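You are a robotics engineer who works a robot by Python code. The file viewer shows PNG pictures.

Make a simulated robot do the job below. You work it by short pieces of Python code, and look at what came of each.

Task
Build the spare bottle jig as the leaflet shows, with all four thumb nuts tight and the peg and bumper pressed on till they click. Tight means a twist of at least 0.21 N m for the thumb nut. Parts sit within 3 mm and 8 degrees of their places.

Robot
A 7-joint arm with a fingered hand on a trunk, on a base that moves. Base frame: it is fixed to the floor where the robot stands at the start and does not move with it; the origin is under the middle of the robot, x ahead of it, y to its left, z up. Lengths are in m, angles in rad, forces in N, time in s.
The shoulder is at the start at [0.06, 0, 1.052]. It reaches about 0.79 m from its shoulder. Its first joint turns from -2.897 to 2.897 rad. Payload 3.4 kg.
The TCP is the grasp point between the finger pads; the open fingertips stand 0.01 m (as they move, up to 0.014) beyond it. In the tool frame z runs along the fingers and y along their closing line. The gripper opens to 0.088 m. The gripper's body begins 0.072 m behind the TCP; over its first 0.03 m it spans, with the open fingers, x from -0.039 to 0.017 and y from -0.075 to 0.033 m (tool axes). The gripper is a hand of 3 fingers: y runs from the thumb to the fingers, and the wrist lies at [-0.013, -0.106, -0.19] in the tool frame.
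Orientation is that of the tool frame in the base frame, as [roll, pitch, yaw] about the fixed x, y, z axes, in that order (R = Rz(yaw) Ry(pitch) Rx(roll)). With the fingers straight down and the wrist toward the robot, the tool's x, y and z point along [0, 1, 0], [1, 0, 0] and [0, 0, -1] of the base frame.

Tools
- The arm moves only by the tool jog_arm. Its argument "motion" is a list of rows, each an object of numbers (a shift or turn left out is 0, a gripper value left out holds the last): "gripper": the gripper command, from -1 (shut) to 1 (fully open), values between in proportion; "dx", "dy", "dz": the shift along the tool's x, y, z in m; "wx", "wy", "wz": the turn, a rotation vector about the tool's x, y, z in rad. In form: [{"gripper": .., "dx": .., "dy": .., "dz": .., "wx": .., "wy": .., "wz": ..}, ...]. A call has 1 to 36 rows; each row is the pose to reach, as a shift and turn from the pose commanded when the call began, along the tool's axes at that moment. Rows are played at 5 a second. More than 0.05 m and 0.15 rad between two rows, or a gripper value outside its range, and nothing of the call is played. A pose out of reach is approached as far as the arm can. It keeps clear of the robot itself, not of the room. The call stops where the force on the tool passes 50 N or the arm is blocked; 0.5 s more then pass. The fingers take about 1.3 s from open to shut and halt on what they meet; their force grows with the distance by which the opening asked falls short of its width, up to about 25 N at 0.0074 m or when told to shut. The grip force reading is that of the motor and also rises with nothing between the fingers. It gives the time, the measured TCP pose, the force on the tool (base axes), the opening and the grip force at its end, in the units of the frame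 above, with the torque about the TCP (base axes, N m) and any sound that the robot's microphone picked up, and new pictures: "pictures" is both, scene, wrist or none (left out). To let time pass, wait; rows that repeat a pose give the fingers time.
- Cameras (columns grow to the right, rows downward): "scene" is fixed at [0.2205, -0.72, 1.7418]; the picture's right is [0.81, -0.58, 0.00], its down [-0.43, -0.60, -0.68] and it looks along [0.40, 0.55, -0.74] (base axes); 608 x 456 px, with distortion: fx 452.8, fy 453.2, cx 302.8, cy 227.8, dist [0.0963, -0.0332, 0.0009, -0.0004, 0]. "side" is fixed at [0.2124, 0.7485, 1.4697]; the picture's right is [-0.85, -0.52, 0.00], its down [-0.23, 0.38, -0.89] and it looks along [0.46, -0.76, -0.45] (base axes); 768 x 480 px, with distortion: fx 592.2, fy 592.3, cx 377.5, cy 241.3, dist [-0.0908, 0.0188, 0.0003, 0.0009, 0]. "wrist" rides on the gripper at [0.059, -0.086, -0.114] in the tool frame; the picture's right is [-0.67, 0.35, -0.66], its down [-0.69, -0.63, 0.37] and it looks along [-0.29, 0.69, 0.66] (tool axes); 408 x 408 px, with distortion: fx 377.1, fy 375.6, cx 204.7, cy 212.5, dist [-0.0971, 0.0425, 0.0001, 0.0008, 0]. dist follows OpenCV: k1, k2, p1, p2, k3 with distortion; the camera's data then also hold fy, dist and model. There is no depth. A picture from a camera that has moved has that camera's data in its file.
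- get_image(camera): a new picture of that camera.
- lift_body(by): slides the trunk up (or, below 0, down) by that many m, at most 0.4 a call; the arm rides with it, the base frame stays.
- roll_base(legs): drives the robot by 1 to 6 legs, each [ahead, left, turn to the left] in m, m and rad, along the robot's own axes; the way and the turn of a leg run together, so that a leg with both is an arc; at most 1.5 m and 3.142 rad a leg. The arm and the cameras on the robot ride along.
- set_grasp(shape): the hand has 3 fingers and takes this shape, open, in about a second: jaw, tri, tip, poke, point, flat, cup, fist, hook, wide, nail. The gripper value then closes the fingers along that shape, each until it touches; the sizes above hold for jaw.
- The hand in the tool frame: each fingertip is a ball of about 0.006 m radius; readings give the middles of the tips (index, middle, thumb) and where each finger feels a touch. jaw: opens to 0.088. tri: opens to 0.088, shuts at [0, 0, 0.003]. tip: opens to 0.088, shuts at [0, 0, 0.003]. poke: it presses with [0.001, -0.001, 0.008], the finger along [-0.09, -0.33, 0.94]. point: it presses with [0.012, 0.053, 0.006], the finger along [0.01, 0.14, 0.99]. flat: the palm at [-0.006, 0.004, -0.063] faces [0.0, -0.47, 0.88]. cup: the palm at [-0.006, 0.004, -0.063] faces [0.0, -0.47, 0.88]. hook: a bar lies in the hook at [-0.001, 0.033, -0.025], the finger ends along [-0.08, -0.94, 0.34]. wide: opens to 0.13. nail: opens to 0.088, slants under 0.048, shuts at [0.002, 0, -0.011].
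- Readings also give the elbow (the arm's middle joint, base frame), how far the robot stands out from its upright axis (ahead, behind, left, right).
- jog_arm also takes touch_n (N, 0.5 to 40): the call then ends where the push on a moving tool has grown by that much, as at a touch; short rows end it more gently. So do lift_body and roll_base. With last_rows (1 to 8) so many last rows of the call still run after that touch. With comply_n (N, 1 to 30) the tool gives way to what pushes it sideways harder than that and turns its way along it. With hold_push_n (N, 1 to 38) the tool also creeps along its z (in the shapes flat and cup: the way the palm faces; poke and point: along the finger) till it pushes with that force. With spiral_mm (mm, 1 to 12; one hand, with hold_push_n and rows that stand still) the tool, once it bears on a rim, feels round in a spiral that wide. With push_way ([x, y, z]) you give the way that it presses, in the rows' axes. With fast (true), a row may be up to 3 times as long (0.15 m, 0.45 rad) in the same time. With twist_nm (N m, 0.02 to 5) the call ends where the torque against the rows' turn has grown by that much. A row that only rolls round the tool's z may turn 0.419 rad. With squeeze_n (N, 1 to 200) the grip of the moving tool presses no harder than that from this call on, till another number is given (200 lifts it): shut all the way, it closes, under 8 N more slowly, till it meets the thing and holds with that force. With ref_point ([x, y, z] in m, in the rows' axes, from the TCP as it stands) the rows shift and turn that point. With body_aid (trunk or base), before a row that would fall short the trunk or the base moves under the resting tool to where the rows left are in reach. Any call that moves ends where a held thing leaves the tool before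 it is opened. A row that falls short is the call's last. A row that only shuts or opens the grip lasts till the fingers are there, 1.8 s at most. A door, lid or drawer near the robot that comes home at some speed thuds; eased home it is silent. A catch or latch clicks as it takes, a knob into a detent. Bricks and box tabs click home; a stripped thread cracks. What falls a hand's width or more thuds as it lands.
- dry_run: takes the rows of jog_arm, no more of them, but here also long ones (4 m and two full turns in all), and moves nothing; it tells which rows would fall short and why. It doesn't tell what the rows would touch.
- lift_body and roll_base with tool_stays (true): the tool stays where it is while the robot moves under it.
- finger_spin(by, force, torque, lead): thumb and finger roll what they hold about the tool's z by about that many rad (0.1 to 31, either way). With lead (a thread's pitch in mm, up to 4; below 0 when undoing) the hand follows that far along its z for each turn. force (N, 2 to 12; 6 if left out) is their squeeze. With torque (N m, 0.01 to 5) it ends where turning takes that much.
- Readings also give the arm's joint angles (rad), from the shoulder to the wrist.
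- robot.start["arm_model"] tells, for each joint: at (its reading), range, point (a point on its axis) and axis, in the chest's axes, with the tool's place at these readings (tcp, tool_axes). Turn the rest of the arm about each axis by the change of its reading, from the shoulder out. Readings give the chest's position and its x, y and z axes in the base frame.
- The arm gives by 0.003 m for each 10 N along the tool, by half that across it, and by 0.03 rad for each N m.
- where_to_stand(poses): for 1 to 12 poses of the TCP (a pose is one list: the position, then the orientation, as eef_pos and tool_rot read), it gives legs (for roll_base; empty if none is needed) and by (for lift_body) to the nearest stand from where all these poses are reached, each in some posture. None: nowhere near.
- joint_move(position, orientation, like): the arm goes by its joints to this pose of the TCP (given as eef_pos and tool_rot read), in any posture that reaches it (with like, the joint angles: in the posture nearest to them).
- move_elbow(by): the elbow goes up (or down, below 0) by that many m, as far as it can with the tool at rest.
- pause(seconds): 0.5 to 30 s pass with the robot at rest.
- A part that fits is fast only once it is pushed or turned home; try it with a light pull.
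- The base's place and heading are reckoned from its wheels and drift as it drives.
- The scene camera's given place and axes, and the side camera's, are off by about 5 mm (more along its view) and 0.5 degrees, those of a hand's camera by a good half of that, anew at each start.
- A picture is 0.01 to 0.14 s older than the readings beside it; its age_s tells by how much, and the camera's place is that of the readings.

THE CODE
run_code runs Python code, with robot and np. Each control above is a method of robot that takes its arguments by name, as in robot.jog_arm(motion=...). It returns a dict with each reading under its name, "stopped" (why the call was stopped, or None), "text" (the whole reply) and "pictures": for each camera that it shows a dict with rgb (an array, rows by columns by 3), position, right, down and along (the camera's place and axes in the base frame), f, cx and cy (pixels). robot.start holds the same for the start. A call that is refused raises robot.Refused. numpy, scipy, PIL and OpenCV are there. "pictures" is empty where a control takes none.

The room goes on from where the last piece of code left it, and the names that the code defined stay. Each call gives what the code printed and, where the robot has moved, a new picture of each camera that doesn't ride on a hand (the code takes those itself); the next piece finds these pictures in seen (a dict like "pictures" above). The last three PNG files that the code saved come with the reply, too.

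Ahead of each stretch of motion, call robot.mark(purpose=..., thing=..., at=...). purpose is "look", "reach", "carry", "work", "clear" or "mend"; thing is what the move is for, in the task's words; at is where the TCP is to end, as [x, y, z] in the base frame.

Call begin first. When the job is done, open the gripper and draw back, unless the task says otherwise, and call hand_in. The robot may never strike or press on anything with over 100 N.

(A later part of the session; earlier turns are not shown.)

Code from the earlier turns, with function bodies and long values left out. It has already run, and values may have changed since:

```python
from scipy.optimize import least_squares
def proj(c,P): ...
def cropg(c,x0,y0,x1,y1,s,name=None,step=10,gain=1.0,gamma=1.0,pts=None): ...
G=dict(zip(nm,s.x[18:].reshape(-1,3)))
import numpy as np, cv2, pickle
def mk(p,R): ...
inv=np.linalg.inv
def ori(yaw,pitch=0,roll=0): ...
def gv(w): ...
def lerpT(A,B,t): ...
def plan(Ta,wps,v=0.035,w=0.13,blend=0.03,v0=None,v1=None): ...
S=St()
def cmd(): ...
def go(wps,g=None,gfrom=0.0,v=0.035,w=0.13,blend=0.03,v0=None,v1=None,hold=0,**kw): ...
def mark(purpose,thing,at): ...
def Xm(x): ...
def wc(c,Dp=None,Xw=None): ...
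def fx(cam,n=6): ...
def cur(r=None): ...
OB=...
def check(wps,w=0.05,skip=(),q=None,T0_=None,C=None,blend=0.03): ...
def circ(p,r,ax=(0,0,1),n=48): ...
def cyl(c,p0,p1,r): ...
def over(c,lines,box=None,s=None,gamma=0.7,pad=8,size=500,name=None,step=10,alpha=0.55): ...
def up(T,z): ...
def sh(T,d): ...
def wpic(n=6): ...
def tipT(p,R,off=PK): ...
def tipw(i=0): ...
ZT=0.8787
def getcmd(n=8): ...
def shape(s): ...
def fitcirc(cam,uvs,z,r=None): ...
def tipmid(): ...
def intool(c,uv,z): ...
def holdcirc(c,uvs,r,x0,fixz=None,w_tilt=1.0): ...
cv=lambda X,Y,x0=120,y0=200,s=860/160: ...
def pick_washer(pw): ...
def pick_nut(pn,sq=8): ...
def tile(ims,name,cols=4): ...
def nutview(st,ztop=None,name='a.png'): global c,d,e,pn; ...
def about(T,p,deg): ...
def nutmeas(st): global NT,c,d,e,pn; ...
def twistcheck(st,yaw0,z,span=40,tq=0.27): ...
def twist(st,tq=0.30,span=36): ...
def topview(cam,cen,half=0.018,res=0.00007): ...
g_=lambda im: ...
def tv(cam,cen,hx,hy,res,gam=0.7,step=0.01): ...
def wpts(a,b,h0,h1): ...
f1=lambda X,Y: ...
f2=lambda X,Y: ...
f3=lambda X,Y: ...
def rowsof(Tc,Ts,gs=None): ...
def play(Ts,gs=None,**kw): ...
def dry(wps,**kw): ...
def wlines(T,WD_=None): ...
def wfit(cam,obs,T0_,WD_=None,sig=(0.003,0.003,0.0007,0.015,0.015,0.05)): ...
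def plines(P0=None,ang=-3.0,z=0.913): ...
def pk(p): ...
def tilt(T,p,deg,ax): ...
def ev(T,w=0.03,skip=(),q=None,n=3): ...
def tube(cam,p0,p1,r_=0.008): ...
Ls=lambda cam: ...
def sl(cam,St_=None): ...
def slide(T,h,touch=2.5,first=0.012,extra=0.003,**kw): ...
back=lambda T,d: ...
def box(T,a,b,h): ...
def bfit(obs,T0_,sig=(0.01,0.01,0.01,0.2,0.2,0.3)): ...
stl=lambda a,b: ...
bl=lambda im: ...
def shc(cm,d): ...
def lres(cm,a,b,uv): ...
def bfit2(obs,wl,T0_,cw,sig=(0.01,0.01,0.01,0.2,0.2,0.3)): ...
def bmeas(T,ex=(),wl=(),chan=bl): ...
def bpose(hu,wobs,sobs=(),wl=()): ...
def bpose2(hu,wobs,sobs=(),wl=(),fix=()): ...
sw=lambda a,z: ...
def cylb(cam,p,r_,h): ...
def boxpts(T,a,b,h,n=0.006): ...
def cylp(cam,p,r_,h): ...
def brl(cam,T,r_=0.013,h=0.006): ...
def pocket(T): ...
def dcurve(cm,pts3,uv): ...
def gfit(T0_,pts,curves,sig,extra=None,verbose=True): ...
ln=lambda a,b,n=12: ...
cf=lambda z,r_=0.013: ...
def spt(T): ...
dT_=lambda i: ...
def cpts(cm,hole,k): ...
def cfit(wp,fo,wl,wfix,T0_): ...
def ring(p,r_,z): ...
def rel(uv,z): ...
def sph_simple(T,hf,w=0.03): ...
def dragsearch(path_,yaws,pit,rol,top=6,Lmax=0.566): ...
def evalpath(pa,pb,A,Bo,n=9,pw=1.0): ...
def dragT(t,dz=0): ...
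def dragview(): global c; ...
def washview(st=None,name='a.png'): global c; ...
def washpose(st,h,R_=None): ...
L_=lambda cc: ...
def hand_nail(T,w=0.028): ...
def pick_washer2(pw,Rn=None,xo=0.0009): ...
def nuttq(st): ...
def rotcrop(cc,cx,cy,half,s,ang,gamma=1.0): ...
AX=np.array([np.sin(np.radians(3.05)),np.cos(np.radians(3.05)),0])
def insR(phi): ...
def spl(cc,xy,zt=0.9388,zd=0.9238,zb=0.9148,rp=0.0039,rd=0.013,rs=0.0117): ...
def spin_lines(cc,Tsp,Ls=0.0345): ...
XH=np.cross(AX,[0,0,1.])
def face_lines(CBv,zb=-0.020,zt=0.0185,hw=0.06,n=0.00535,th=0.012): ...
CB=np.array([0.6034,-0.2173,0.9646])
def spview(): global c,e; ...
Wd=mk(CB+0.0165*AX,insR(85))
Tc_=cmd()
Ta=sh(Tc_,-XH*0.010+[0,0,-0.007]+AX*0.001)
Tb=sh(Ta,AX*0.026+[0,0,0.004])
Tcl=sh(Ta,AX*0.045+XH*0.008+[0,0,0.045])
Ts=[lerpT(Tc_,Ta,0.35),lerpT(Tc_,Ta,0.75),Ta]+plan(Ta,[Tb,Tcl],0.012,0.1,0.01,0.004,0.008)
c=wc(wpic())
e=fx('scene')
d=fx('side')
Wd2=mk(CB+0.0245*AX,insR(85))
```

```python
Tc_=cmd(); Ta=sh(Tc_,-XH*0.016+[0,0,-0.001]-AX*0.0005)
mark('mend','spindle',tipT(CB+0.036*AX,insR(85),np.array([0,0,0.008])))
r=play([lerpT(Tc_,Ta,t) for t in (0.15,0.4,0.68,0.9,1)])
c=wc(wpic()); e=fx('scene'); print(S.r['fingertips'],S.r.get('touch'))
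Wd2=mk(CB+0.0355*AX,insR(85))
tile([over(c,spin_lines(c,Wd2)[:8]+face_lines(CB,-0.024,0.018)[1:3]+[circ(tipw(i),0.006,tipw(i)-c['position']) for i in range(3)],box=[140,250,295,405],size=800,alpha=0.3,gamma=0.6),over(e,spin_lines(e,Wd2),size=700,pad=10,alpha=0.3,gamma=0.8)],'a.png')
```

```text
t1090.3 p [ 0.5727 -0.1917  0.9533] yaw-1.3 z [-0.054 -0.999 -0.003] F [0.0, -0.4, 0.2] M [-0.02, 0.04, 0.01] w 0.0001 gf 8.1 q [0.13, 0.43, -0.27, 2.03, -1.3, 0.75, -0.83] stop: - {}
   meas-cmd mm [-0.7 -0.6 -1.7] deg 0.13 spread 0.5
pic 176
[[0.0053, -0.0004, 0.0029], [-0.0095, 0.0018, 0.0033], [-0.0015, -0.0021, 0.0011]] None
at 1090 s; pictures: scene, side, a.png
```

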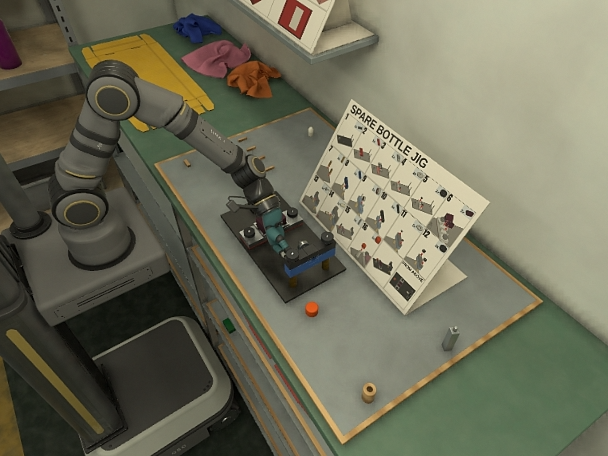

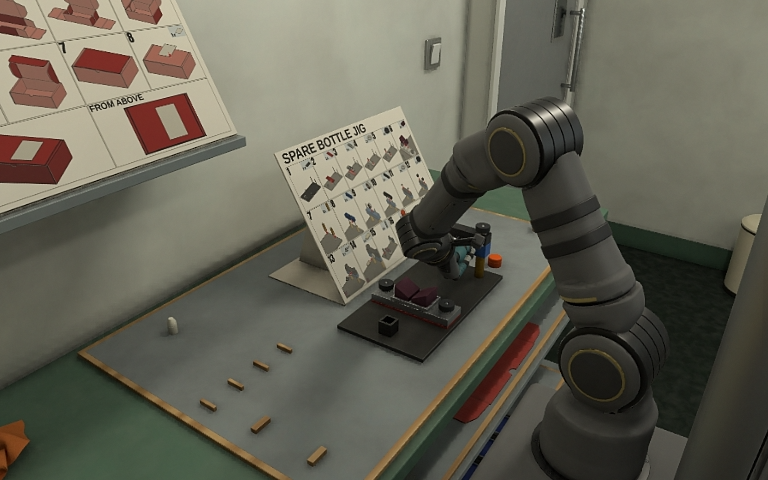

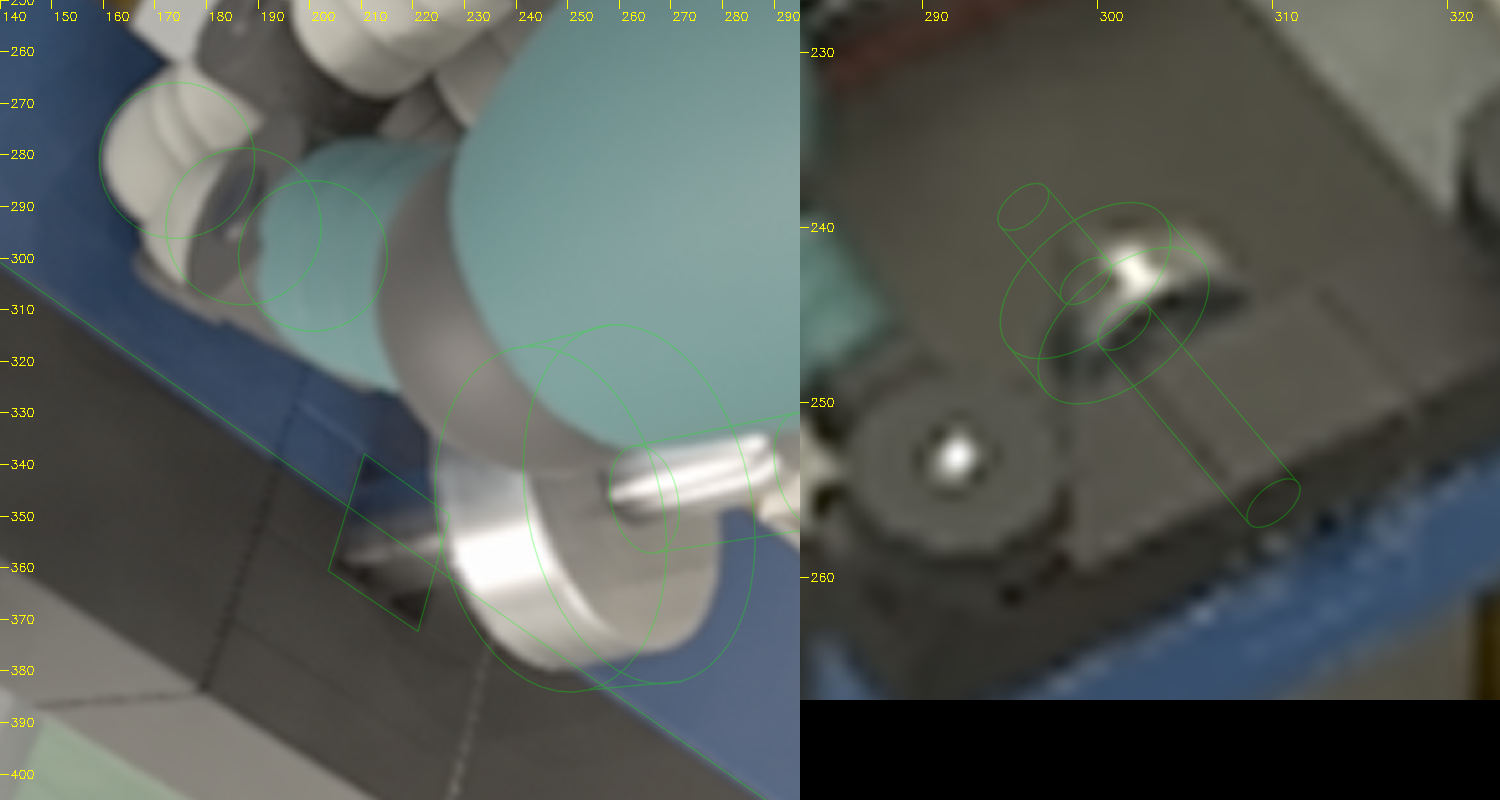

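```python
PC=np.array([-0.002,-0.001,0.008])
Rp=tilt(mk([0,0,0],insR(85)),[0,0,0],10,XH)[:3,:3]; print(Rp[:,2])
if Rp[2,2]>0: Rp=tilt(mk([0,0,0],insR(85)),[0,0,0],-10,XH)[:3,:3]
pe=lambda ax,x_=0.0008,z_=-0.002: tipT(CB+ax*AX+x_*XH+[0,0,z_],Rp,PC)
Tc_=cmd(); Ta=sh(Tc_,AX*0.016+[0,0,0.002])
wps=[Ta,pe(0.057,-0.029,0.002),pe(0.0595,-0.012,0.0),pe(0.0575)]
check(wps,0.005,skip=('housing',),blend=0.008)
r=go(wps,v=0.009,v0=0.004,v1=0.003,blend=0.008,touch_n=6)
c=wc(wpic()); e=fx('scene'); print(S.r['fingertips'],S.r.get('touch'))
Wd2=mk(CB+0.034*AX+[0.0008,0,-0.0015],insR(85))
tile([over(c,spin_lines(c,Wd2)[:8]+face_lines(CB,-0.024,0.018)[1:3]+[circ(tipw(i),0.006,tipw(i)-c['position']) for i in range(3)],box=[90,240,230,380],size=800,alpha=0.3,gamma=0.6),over(e,spin_lines(e,Wd2)+[circ(tipw(i),0.006,e['along']) for i in range(3)],size=700,pad=10,alpha=0.3,gamma=0.8)],'a.png')
```

```text
[-0.0524 -0.9834 -0.1736]
rows 5 ikerr 0.0000 q [ 0.16  0.39 -0.16  1.91 -0.97  0.81 -1.12] [(0.012, 'cradle', 'knuckle', 3), (0.039, 'table', 'finger', 0), (0.045, 'nutL1', 'thumb', 0), (0.049, 's1', 'knuckle', 2)]
t1093.7 p [ 0.6059 -0.1514  0.9625] yaw60.3 z [-0.048 -0.984 -0.17 ] F [-0.1, -0.3, 0.5] M [-0.02, 0.0, -0.01] w 0.0001 gf 7.6 q [0.16, 0.39, -0.16, 1.91, -0.97, 0.81, -1.11] stop: - {}
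   meas-cmd mm [ 0.1  0.4 -0.4] deg 0.36 spread 0.5
pic 177
[[0.0053, -0.0004, 0.0029], [-0.0095, 0.0018, 0.0033], [-0.0015, -0.0021, 0.0011]] None
at 1094 s; pictures: scene, side, a.png
```

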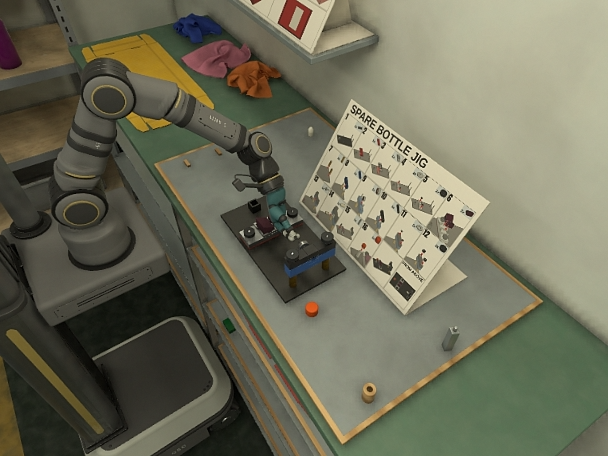

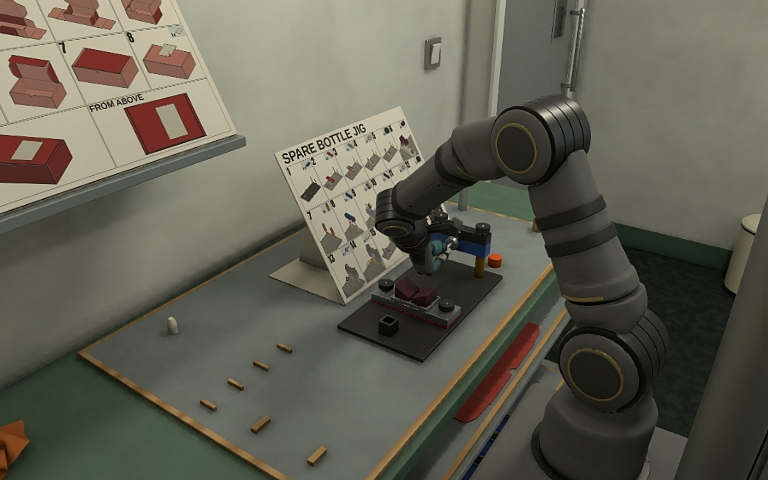

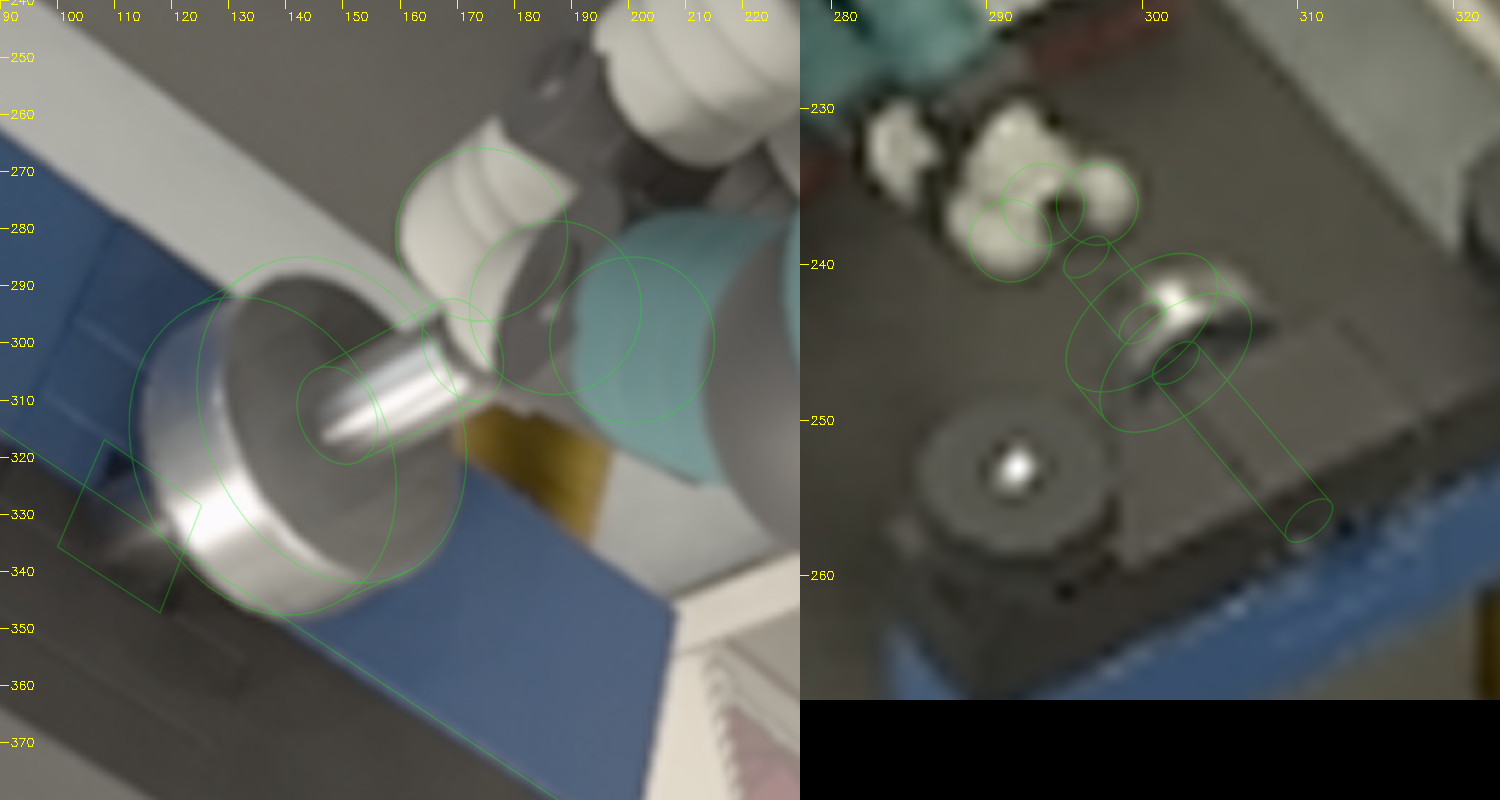

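```python
Tq=cmd(); ds=[0.002,0.0045,0.0075,0.011,0.0145,0.0175,0.0195,0.021,0.0225,0.024,0.0255,0.027]
r=play([sh(Tq,-AX*d_+XH*0.0008*min(1,d_/0.004)+[0,0,0.0016*min(1,d_/0.02)]) for d_ in ds],touch_n=6)
p_=(cur()@np.r_[PC,1])[:3]-CB; print('push point',p_@XH,p_@AX,p_[2],S.r.get('touch'))
c=wc(wpic()); e=fx('scene')
tile([over(c,spin_lines(c,Wd)[:8]+face_lines(CB,-0.024,0.018)[1:2]+[circ(tipw(i),0.006,tipw(i)-c['position']) for i in range(3)],box=[90,240,230,380],size=800,alpha=0.3,gamma=0.6),over(e,spin_lines(e,Wd)+[circ(tipw(i),0.006,e['along']) for i in range(3)],size=700,pad=10,alpha=0.3,gamma=0.8)],'a.png')
```

```text
t1095.7 p [ 0.6063 -0.1651  0.9643] yaw60.0 z [-0.049 -0.985 -0.168] F [-1.0, 0.0, 1.6] M [-0.01, 0.01, 0.01] w 0.0001 gf 4.9 q [0.18, 0.41, -0.17, 1.88, -0.97, 0.79, -1.14] stop: stopped in row 7: the force on the tool changed by as much as was asked; the commanded pos {}
   meas-cmd mm [0.8 0.1 0.8] deg 0.28 spread 0.5
push point 0.002069029541362242 0.04419153109877825 -0.0005374976074447035 None
pic 178
at 1096 s; pictures: scene, side, a.png
```

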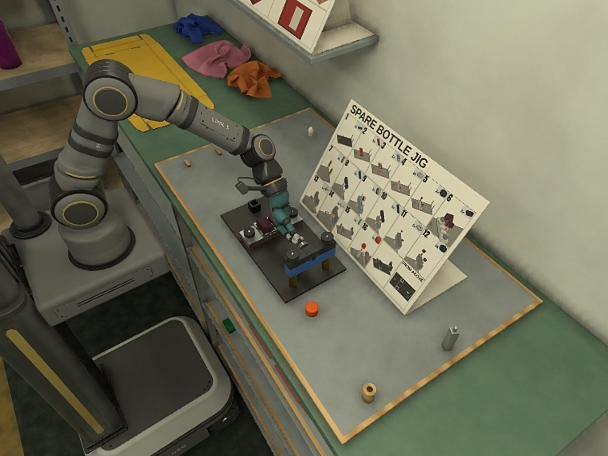

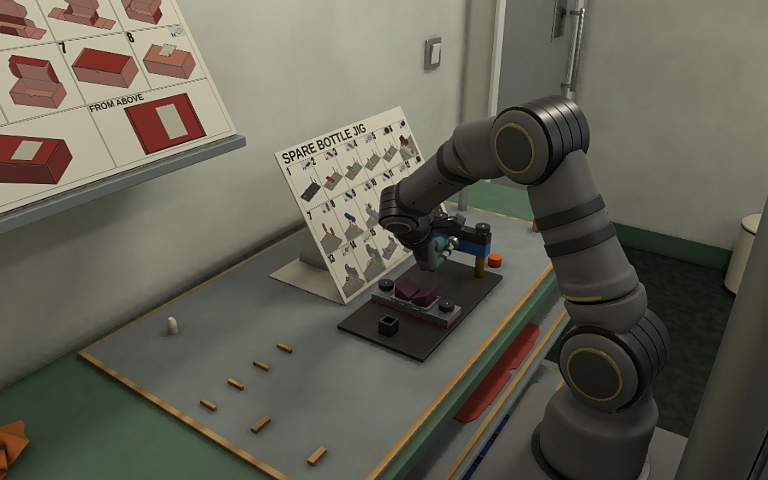

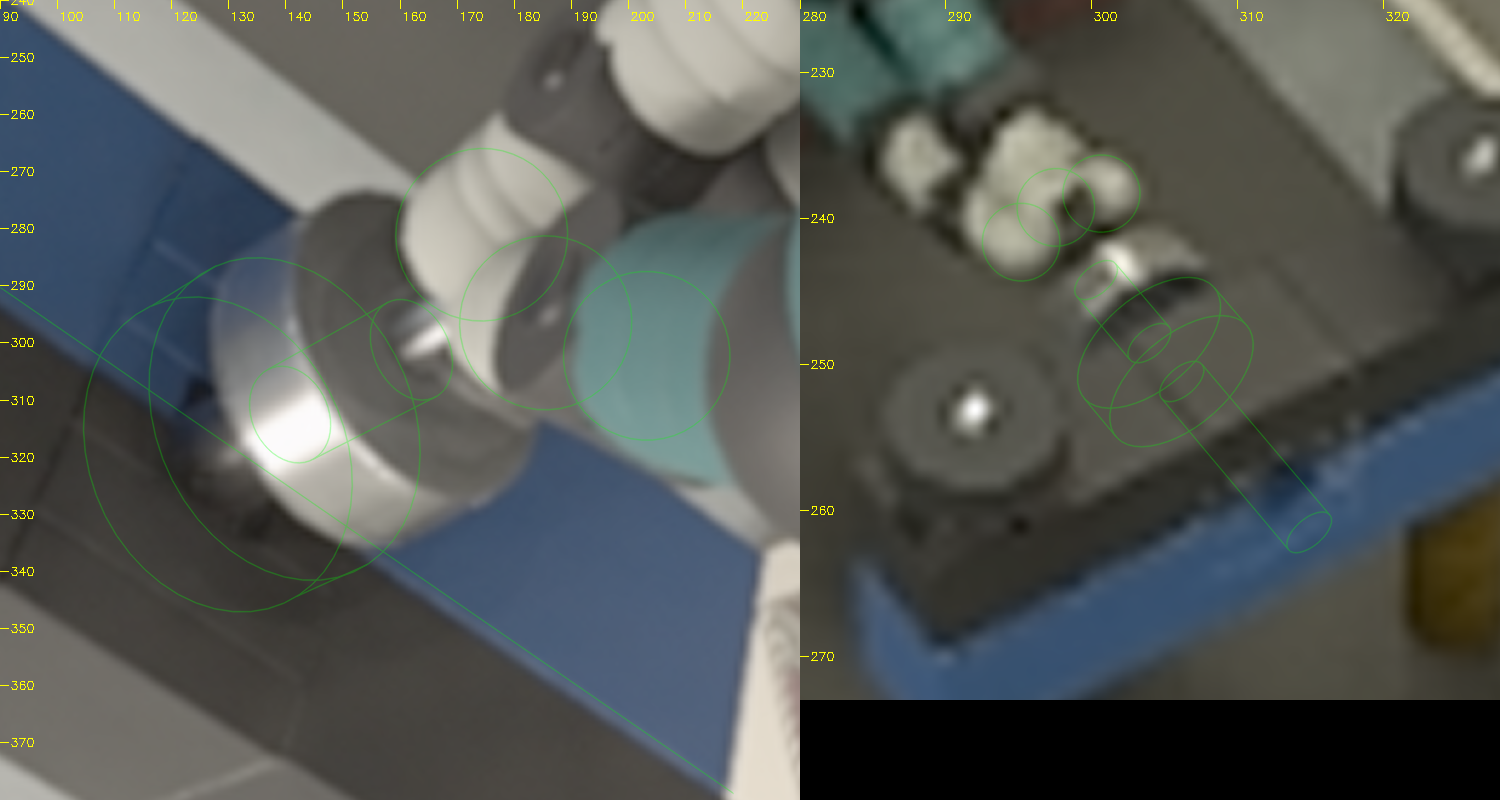

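```python
d=fx('side')
tile([cropg(c,105,262,205,352,10,None,step=10,gamma=0.55),cropg(d,435,228,475,264,15,None,step=10,gamma=0.6)],'a.png')
cropg(wc(177),95,278,195,358,10,'b.png',step=10,gamma=0.55); print(S.r['fingertips'],S.r.get('touch'))
```

```text
[[0.0053, -0.0004, 0.0029], [-0.0102, 0.0005, 0.0017], [-0.0017, -0.0031, 0.0018]] None
at 1096 s; pictures: a.png, b.png
```

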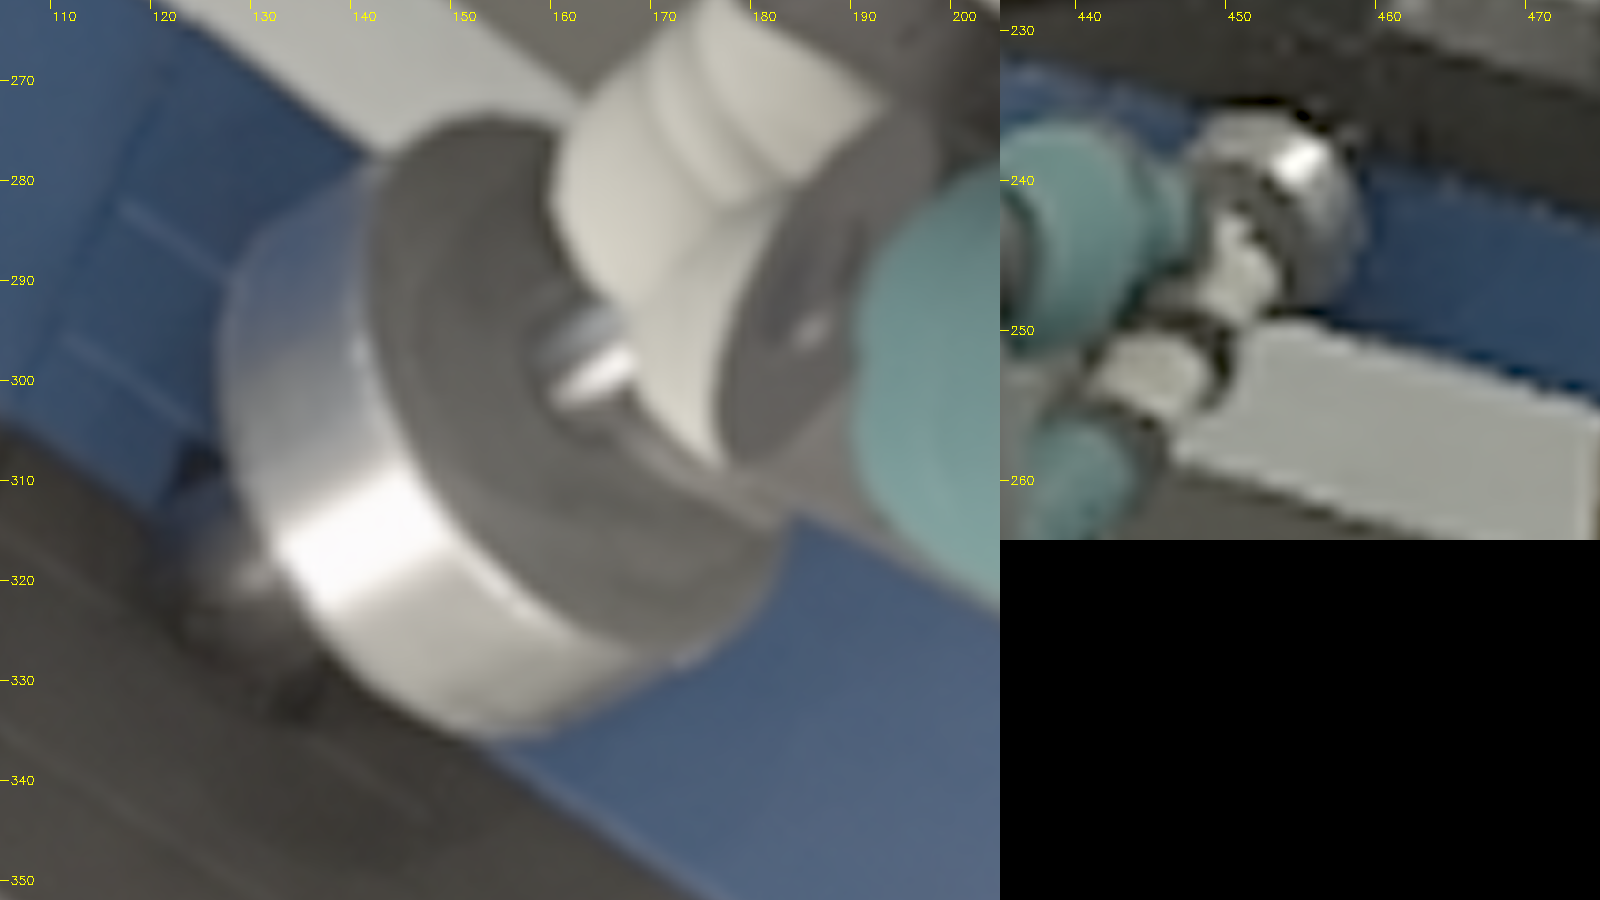

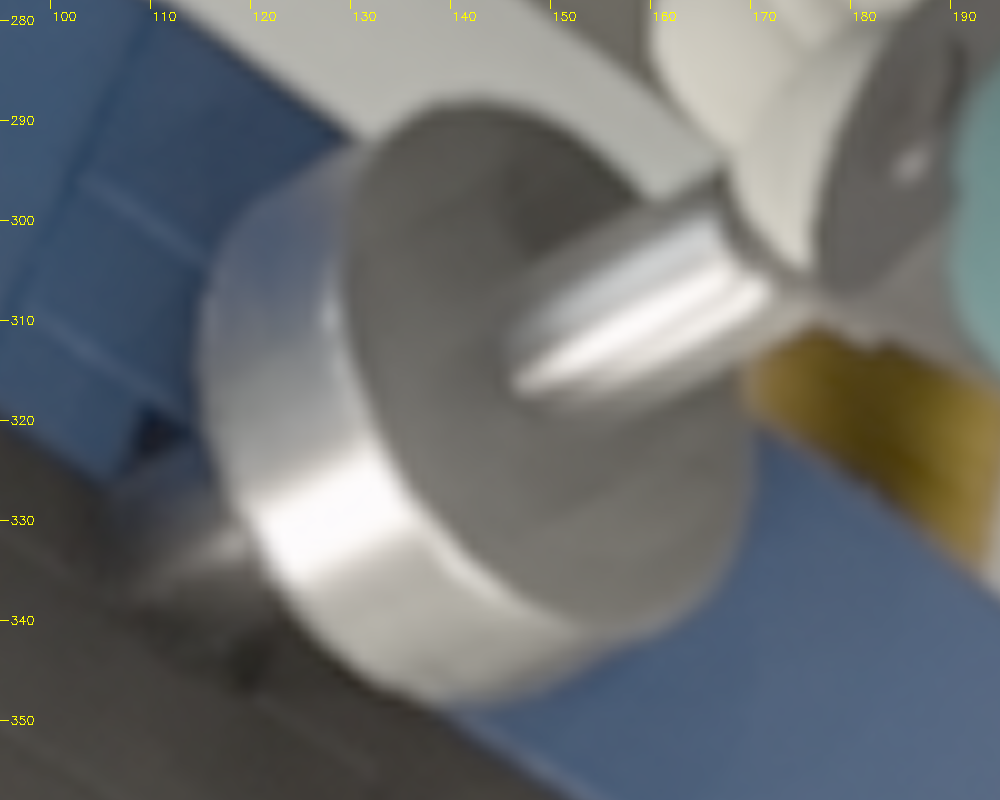

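```python
def fitsp(cc,outer,inner,notch,extra=(),rd=0.0127):
    # register the housing first (shift of the camera from the notch corners), then fit the spindle
    n=0.00535; Pn=np.array([CB-n*XH+0.012*AX+[0,0,-n],CB+n*XH+0.012*AX+[0,0,n]])
    off=(np.array(notch)-proj(cc,Pn)).mean(0); print('notch offset px',(np.array(notch)-proj(cc,Pn)).round(1))
    W0_=mk(CB+0.034*AX,insR(90))
    cur_=[(cc,circ([0,0,-0.0045],rd,n=96),[np.array(u)-off for u in outer],0.5),(cc,circ([0,0,0.0045],rd,n=96),[np.array(u)-off for u in inner],0.5)]
    def f(x):
        T=W0_@Xm(x); g=lambda P:np.atleast_2d(P)@T[:3,:3].T+T[:3,3]; r_=[]
        for cm,P,uvs,sg in cur_: r_+=[dcurve(cm,g(P),uv)/sg for uv in uvs]
        a=T[:3,2]; p0=T[:3,3]; pm=p0+a*((0.008-(p0-CB)@AX)/(a@AX))-CB
        return np.r_[r_,pm@XH/0.0006,(pm[2]+0.0005)/0.0006,x[5]/0.001,x[3:5]/0.2]
    s_=least_squares(f,np.zeros(6),x_scale=0.001); T=W0_@Xm(s_.x); print('res',f(s_.x).round(1))
    for nm_,z_ in (('pin end',-0.0195),('disc',0),('tip',0.039)):
        p_=(T@[0,0,z_,1])[:3]-CB; print(nm_,'x %.4f ax %.4f z %.4f'%(p_@XH,p_@AX,p_[2]))
    print('yaw, droop deg',np.degrees(np.arcsin(-T[:3,2]@XH)).round(1),np.degrees(np.arcsin(T[2,2])).round(1)); return T
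Wa=fitsp(wc(177),[(143,287.9),(133,292),(128.7,303),(129.3,315),(134,327.5),(143,337),(154,341.8),(166,337.5),(170.7,325),(158,295)],[(116,305),(114.6,314),(117,326),(124,338.5),(133,346),(142,348.7)],[(109.5,318.5),(119.5,348)])
Wb=fitsp(wc(178),[(154,273.3),(144,277.5),(140.8,290),(141.7,302),(147,314),(156,323.5),(167,328.3),(179,324),(183.8,314)],[(128.5,288),(126.5,298),(128.8,311),(135,323),(144,332.5),(154,336)],[(123.3,305.3),(133.7,334.8)])
print([((tipw(i)-CB)@XH,(tipw(i)-CB)@AX,(tipw(i)-CB)[2]) for i in range(3)])
```

```text
notch offset px [[1.3 1.7]
 [1.6 0.8]]
res [-0.3  0.1 -0.7 -0.2  0.8 -0.1 -0.2  0.3  0.5 -0.4  1.3  0.5 -0.5 -0.6 -0.4  0.5  0.2  0.4 -0.   0.4  0.3]
pin end x 0.0027 ax 0.0515 z -0.0041
disc x 0.0015 ax 0.0321 z -0.0024
tip x -0.0008 ax -0.0067 z 0.0010
yaw, droop deg 3.4 5.0
notch offset px [[-0.6  2.2]
 [-0.7  0.4]]
res [-0.8  0.8 -1.1  0.4  0.9  0.4 -0.2 -0.7  0.5  1.5 -0.1 -1.3 -1.4  0.4  0.9 -0.3 -0.2  0.   0.3  0.2]
pin end x 0.0017 ax 0.0498 z -0.0035
disc x 0.0008 ax 0.0304 z -0.0022
tip x -0.0009 ax -0.0085 z 0.0005
yaw, droop deg 2.5 4.0
[(np.float64(-0.005169226153707425), np.float64(0.04940164974980322), np.float64(-0.0008872377038492418)), (np.float64(0.010347251562059023), np.float64(0.05056128019220177), np.float64(-0.00025940290616255357)), (np.float64(0.0015717465685952732), np.float64(0.049954785443834256), np.float64(0.002541074951256772))]
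at 1096 s; pictures: none, as the robot has not moved
```

```python
Rp=tilt(mk([0,0,0],insR(88)),[0,0,0],3,XH)[:3,:3]; print(Rp[:,2]); PC=np.array([-0.002,0.0008,0.008])
pe=lambda ax,x_=0.0010,z_=-0.002: tipT(CB+ax*AX+x_*XH+[0,0,z_],Rp,PC)
Tc_=cmd(); Ta=pe(0.050,0.0015,-0.0028); check([Ta],0.009,skip=('housing',))
r=play([lerpT(Tc_,Ta,0.5),Ta,Ta],[None,gv(0.0095),gv(0.0095)],squeeze_n=5); print(r['fingertips'],r.get('touch'))
c=wc(wpic()); e=fx('scene')
tile([over(c,spin_lines(c,Wb)[:8]+face_lines(CB,-0.024,0.018)[1:3]+[circ(tipw(i),0.006,tipw(i)-c['position']) for i in range(3)],box=[90,240,230,380],size=800,alpha=0.3,gamma=0.6),over(e,spin_lines(e,Wb)+[circ(tipw(i),0.006,e['along']) for i in range(3)],size=700,pad=10,alpha=0.3,gamma=0.8)],'a.png')
print([np.round(((tipw(i)-CB)@XH,(tipw(i)-CB)@AX,(tipw(i)-CB)[2]),4) for i in range(3)])
```

```text
[-0.0531 -0.9972 -0.0523]
rows 3 ikerr 0.0000 q [ 0.1   0.46 -0.2   1.9  -1.09  0.86 -1.02] [(0.015, 'cradle', 'knuckle', 2), (0.046, 'table', 'finger', 2), (0.055, 's2', 'palm', 2), (0.06, 'prop', 'flange', 2)]
t1096.7 p [ 0.6071 -0.1587  0.9633] yaw54.0 z [-0.056 -0.997 -0.05 ] F [-0.9, -0.3, 0.7] M [0.01, -0.01, -0.02] w 0.0077 gf 0.0 q [0.1, 0.46, -0.2, 1.89, -1.09, 0.87, -1.02] stop: - {}
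   meas-cmd mm [1.1 0.6 0.3] deg 0.23 spread 0.5
[[0.0048, 0.0101, 0.0035], [-0.0097, 0.0111, 0.0033], [-0.0007, -0.0107, 0.0029]] None
pic 179
[array([-0.0039,  0.0558, -0.0117]), array([ 0.0106,  0.056 , -0.0122]), array([0.0009, 0.0553, 0.0093])]
at 1097 s; pictures: scene, side, a.png
```

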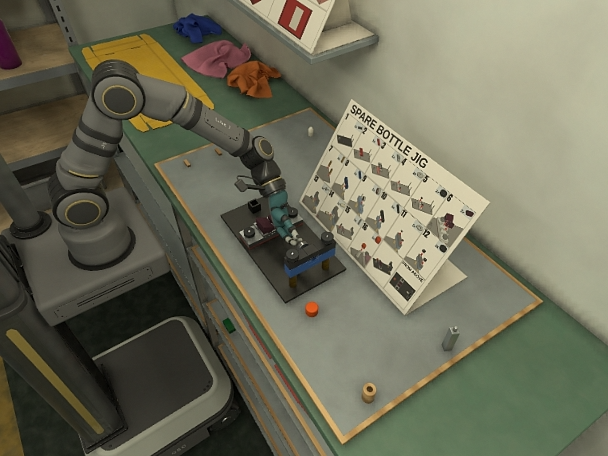

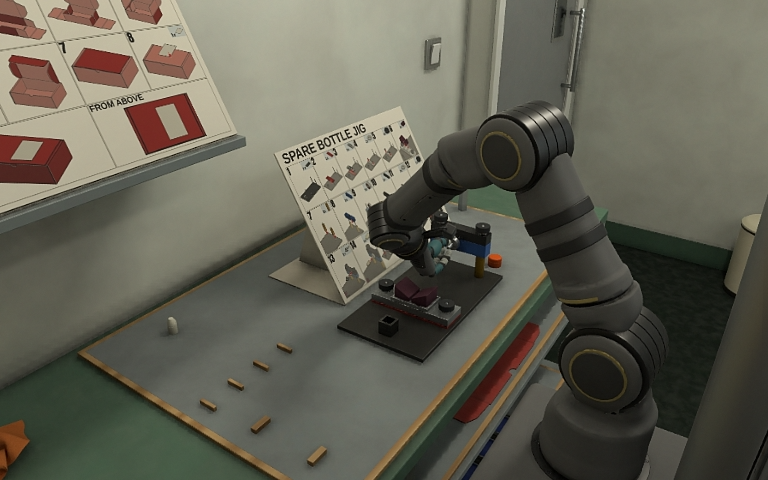

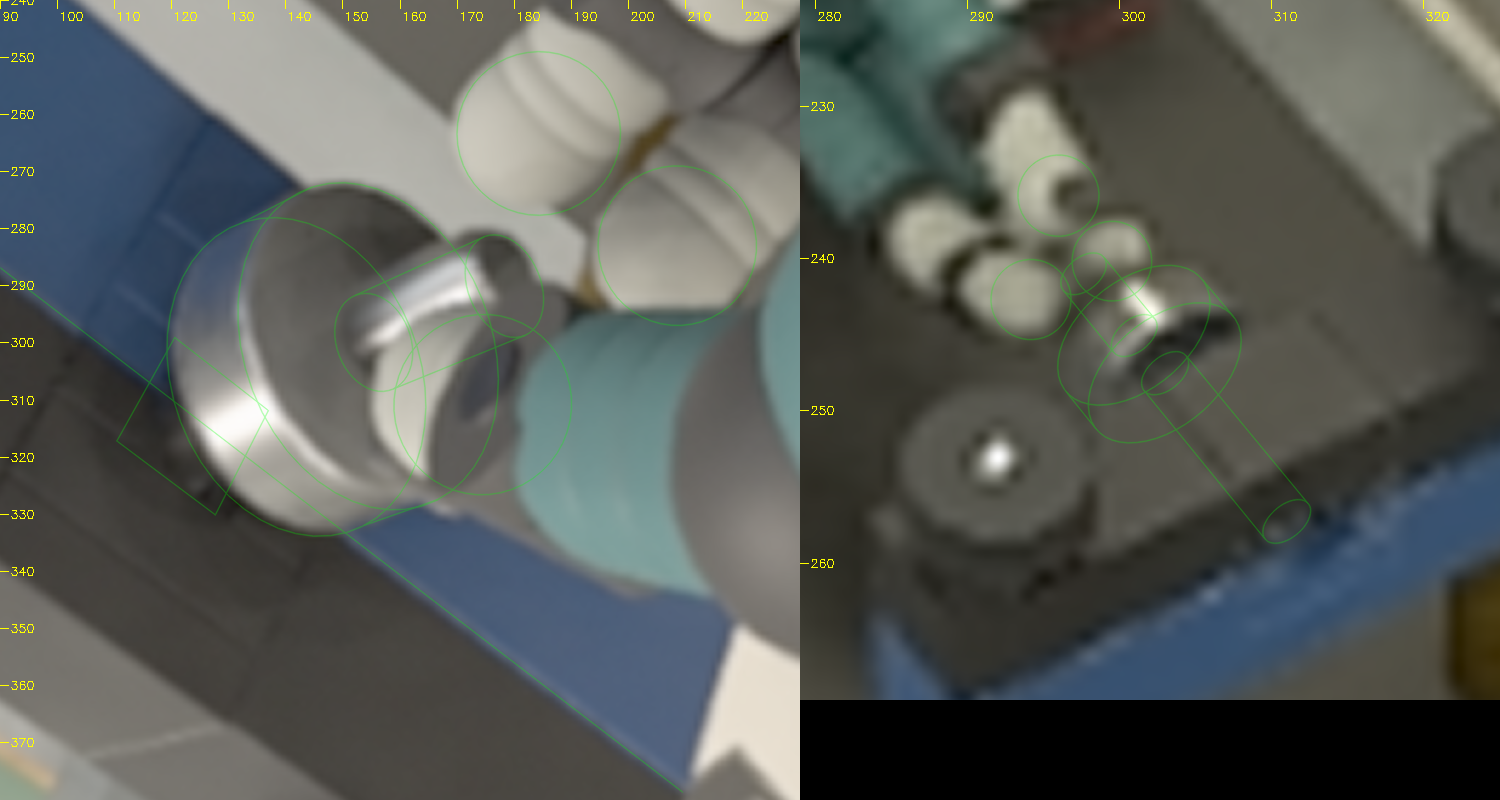

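```python
Tq=cmd(); ds=[0.002,0.006,0.010,0.0135,0.016,0.0185,0.021,0.0235,0.026,0.0278,0.0293,0.0308,0.0323]
r=play([sh(Tq,-AX*d_-XH*0.0022*min(1,d_/0.006)+[0,0,0.002*np.clip((d_-0.008)/0.012,0,1)]) for d_ in ds],touch_n=6)
print(r.get('touch'),[np.round(((tipw(i)-CB)@XH,(tipw(i)-CB)@AX,(tipw(i)-CB)[2]),4) for i in range(3)])
c=wc(wpic()); e=fx('scene')
tile([over(c,spin_lines(c,Wd)[:8]+face_lines(CB,-0.024,0.018)[1:2]+[circ(tipw(i),0.006,tipw(i)-c['position']) for i in range(3)],box=[110,230,240,360],size=800,alpha=0.3,gamma=0.6),over(e,spin_lines(e,Wd)+[circ(tipw(i),0.006,e['along']) for i in range(3)],size=700,pad=10,alpha=0.3,gamma=0.8)],'a.png')
```

```text
t1100.2 p [ 0.6037 -0.1884  0.9653] yaw52.7 z [-0.055 -0.997 -0.05 ] F [0.2, 3.5, 0.7] M [-0.01, 0.01, -0.04] w 0.0095 gf 0.0 q [0.15, 0.48, -0.22, 1.86, -1.1, 0.82, -1.07] stop: stopped in row 13: the force on the tool changed by as much as was asked; the commanded po {'touch': [[0.006, 0.0123, 0.0096], [-0.0092, 0.009, 0.0102], [-0.0003, -0.0105, 0.0085]]}
   meas-cmd mm [ 1.3  0.3 -0.1] deg 0.19 spread 0.6
[[0.006, 0.0123, 0.0096], [-0.0092, 0.009, 0.0102], [-0.0003, -0.0105, 0.0085]] [array([-0.0058,  0.027 , -0.0109]), array([ 0.0079,  0.0261, -0.0107]), array([-0.0009,  0.0254,  0.0112])]
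pic 180
at 1100 s; pictures: scene, side, a.png
```

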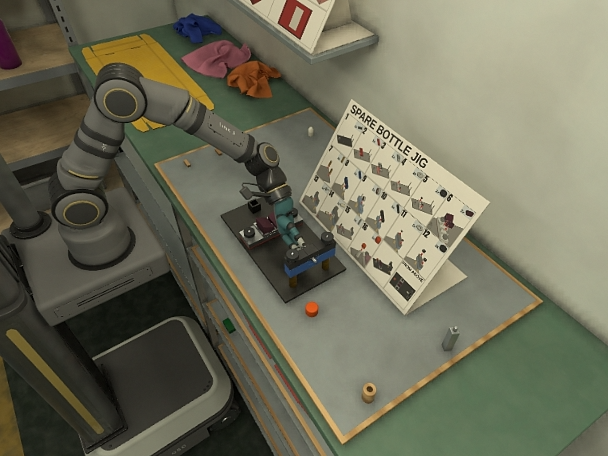

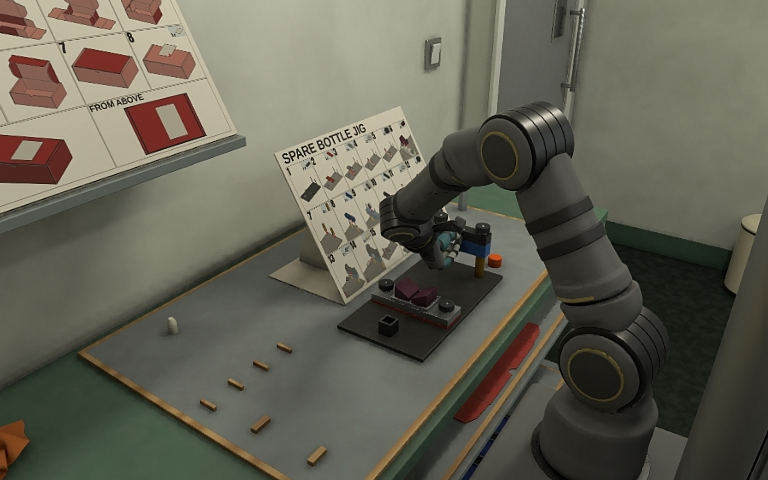

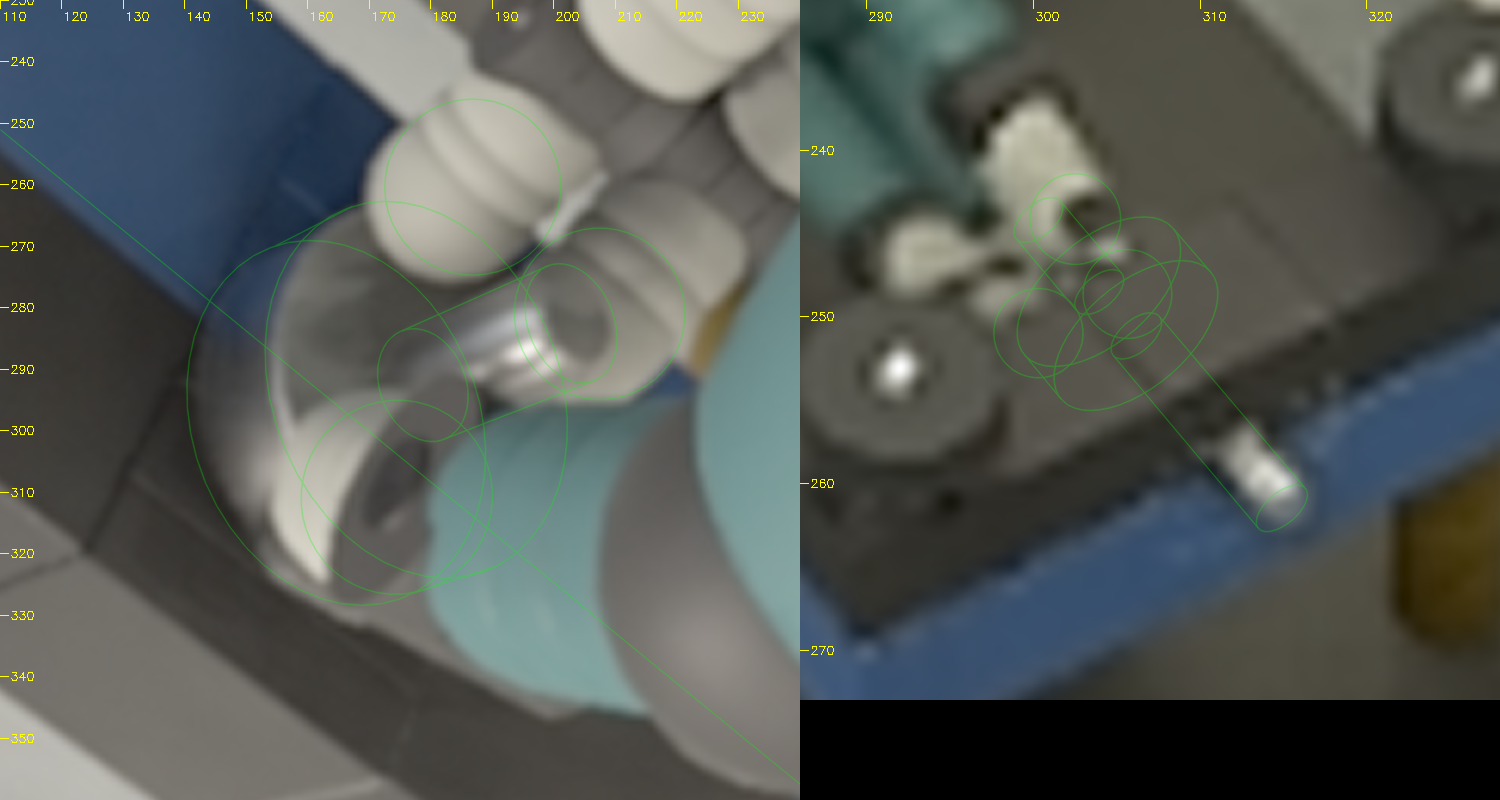

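```python
pg=G['pegtop']; lst=[]
for i_ in range(0,181):
    cc=wc(i_); p_=pg-[0,0,0.015]; v_=p_-cc['position']
    if v_@cc['along']>0.05:
        uv=proj(cc,p_)[0]
        if (uv>15).all() and (uv<393).all() and v_@cc['along']/np.linalg.norm(v_)>0.75: lst.append((round(float(np.linalg.norm(v_)),3),i_,uv.round(0)))
lst.sort(key=lambda x:x[0]); print(lst[:10])
def peg_lines(cc,Tp,r_=0.008,h1=0.020,h=0.030,r2=0.004):
    P=lambda z_:(Tp@[0,0,-z_,1])[:3]; a=P(1)-P(0); n_=np.cross(a,P(0.02)-cc['position']); n_/=np.linalg.norm(n_)
    return cyl(cc,P(0),P(h1),r_)+[circ(P(h),r2,a),np.array([P(h1)+n_*r_,P(h)+n_*r2]),np.array([P(h1)-n_*r_,P(h)-n_*r2])]
Tpg=mk([pg[0],pg[1],ZT],ori(0,0,0)); d=fx('side')
tile([over(cc,peg_lines(cc,Tpg),size=500,pad=6,alpha=0.35,gamma=0.9) for cc in [wc(l_[1]) for l_ in lst[:5]]+[d]],'a.png',3)
```

```text
[(0.165, 26, array([283., 379.])), (0.171, 110, array([158.,  20.])), (0.175, 12, array([57., 38.])), (0.185, 111, array([125.,  43.])), (0.188, 29, array([294., 320.])), (0.191, 27, array([296., 309.])), (0.193, 34, array([328., 310.])), (0.193, 35, array([326., 310.])), (0.193, 109, array([94., 43.])), (0.196, 21, array([327., 263.]))]
at 1100 s; pictures: a.png
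```

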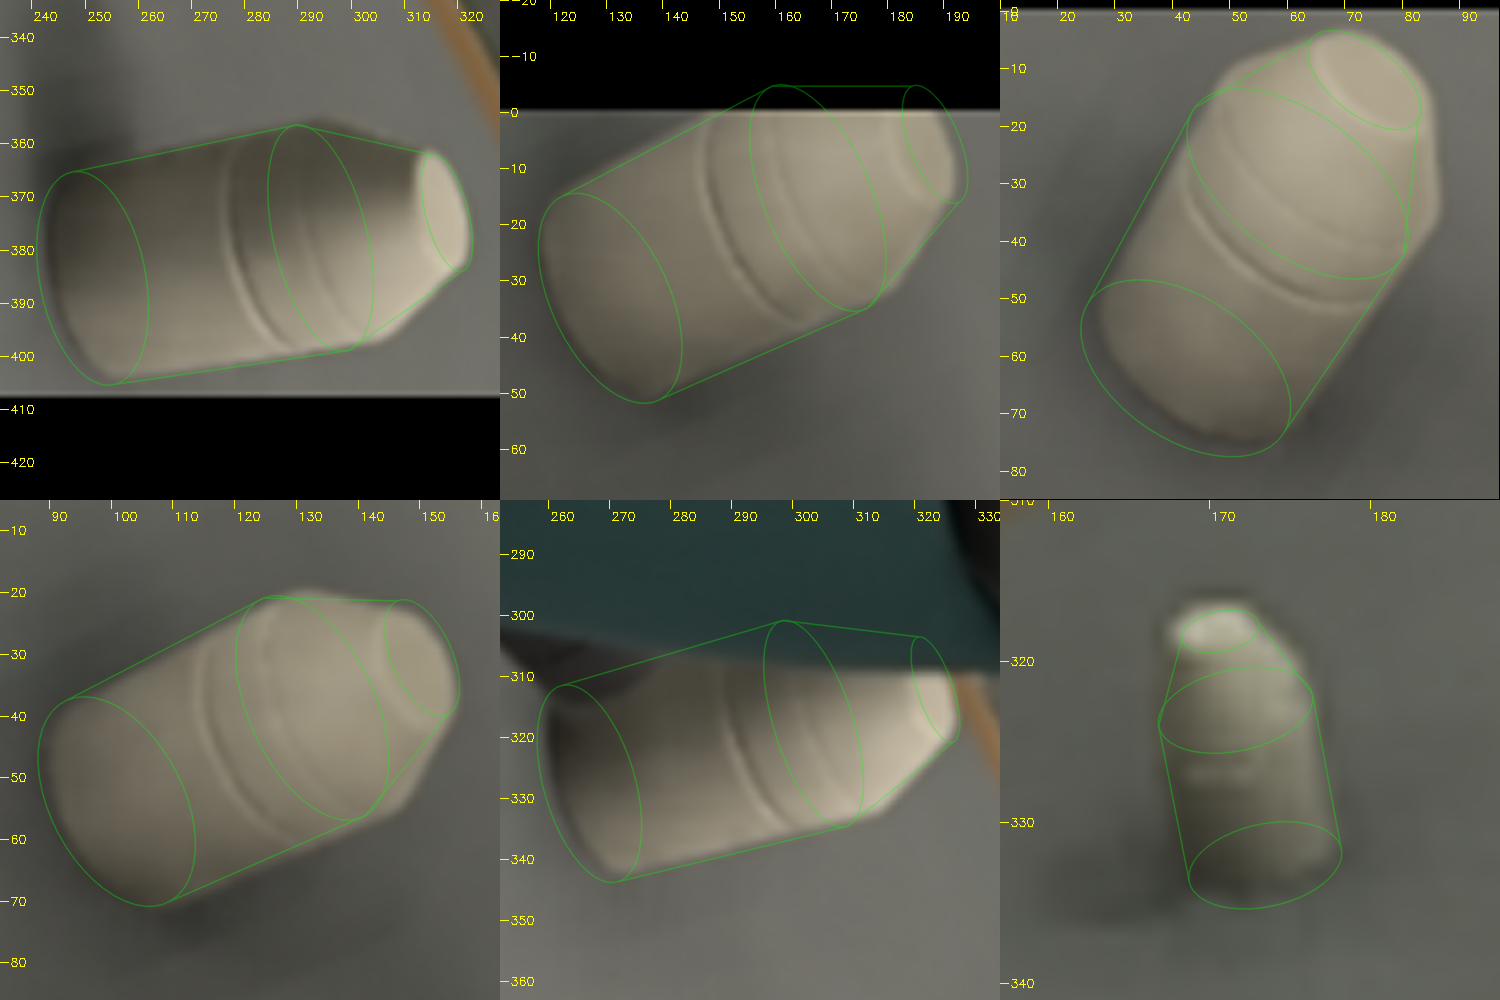

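```python
OB['spin']=np.concatenate([circ(CB+ax_*AX,r_,AX,n=12) for ax_,r_ in ((0.021,0.013),(0.028,0.004),(0.036,0.004))])
JG=np.array([-0.0012,0.0008,0.003])     # peg axis point gripped, tool frame
pgc=np.array([0.9366,0.2253,0.8930]); Rg=ori(1,5.5,0); Tg=tipT(pgc,Rg,JG)
Tc_=cmd(); Ta=sh(Tc_,AX*0.024)
def lerpR(t): return lerpT(Ta,Tg,t)[:3,:3]
wps=[Ta,mk([0.612,-0.115,1.02],lerpR(0.15)),mk([0.665,0.07,1.02],lerpR(0.6)),mk([0.83,0.205,0.965],lerpR(0.95)),sh(Tg,[-0.008,0,0.04]),up(Tg,0.024)]
q=check(wps,0.032,skip=('housing','spin'),blend=0.04); print(ev(Tg,0.032,skip=('peg',),q=q)); dry(wps,blend=0.04)
```

```text
rows 22 ikerr 0.0000 q [-0.17  1.15 -0.02  0.62 -0.09  0.63  0.17] [(0.022, 'cradle', 'knuckle', 1), (0.029, 'peg', 'thumb', 21), (0.036, 'shelf', 'wrist', 19), (0.041, 'table', 'finger', 0)]
e0.0000 L0.563 q[-0.17, 1.18, -0.03, 0.65, -0.1, 0.58, 0.18] [(0.032, 'table', 'thumb'), (0.053, 'wall', 'finger'), (0.07, 'shelf', 'wrist')]
every row is in reach
fingertips at the last pose, as now bent (base frame): [[0.959, 0.211, 0.918], [0.959, 0.197, 0.918], [0.937, 0.207, 0.916]]
at 1100 s; pictures: scene, side
```

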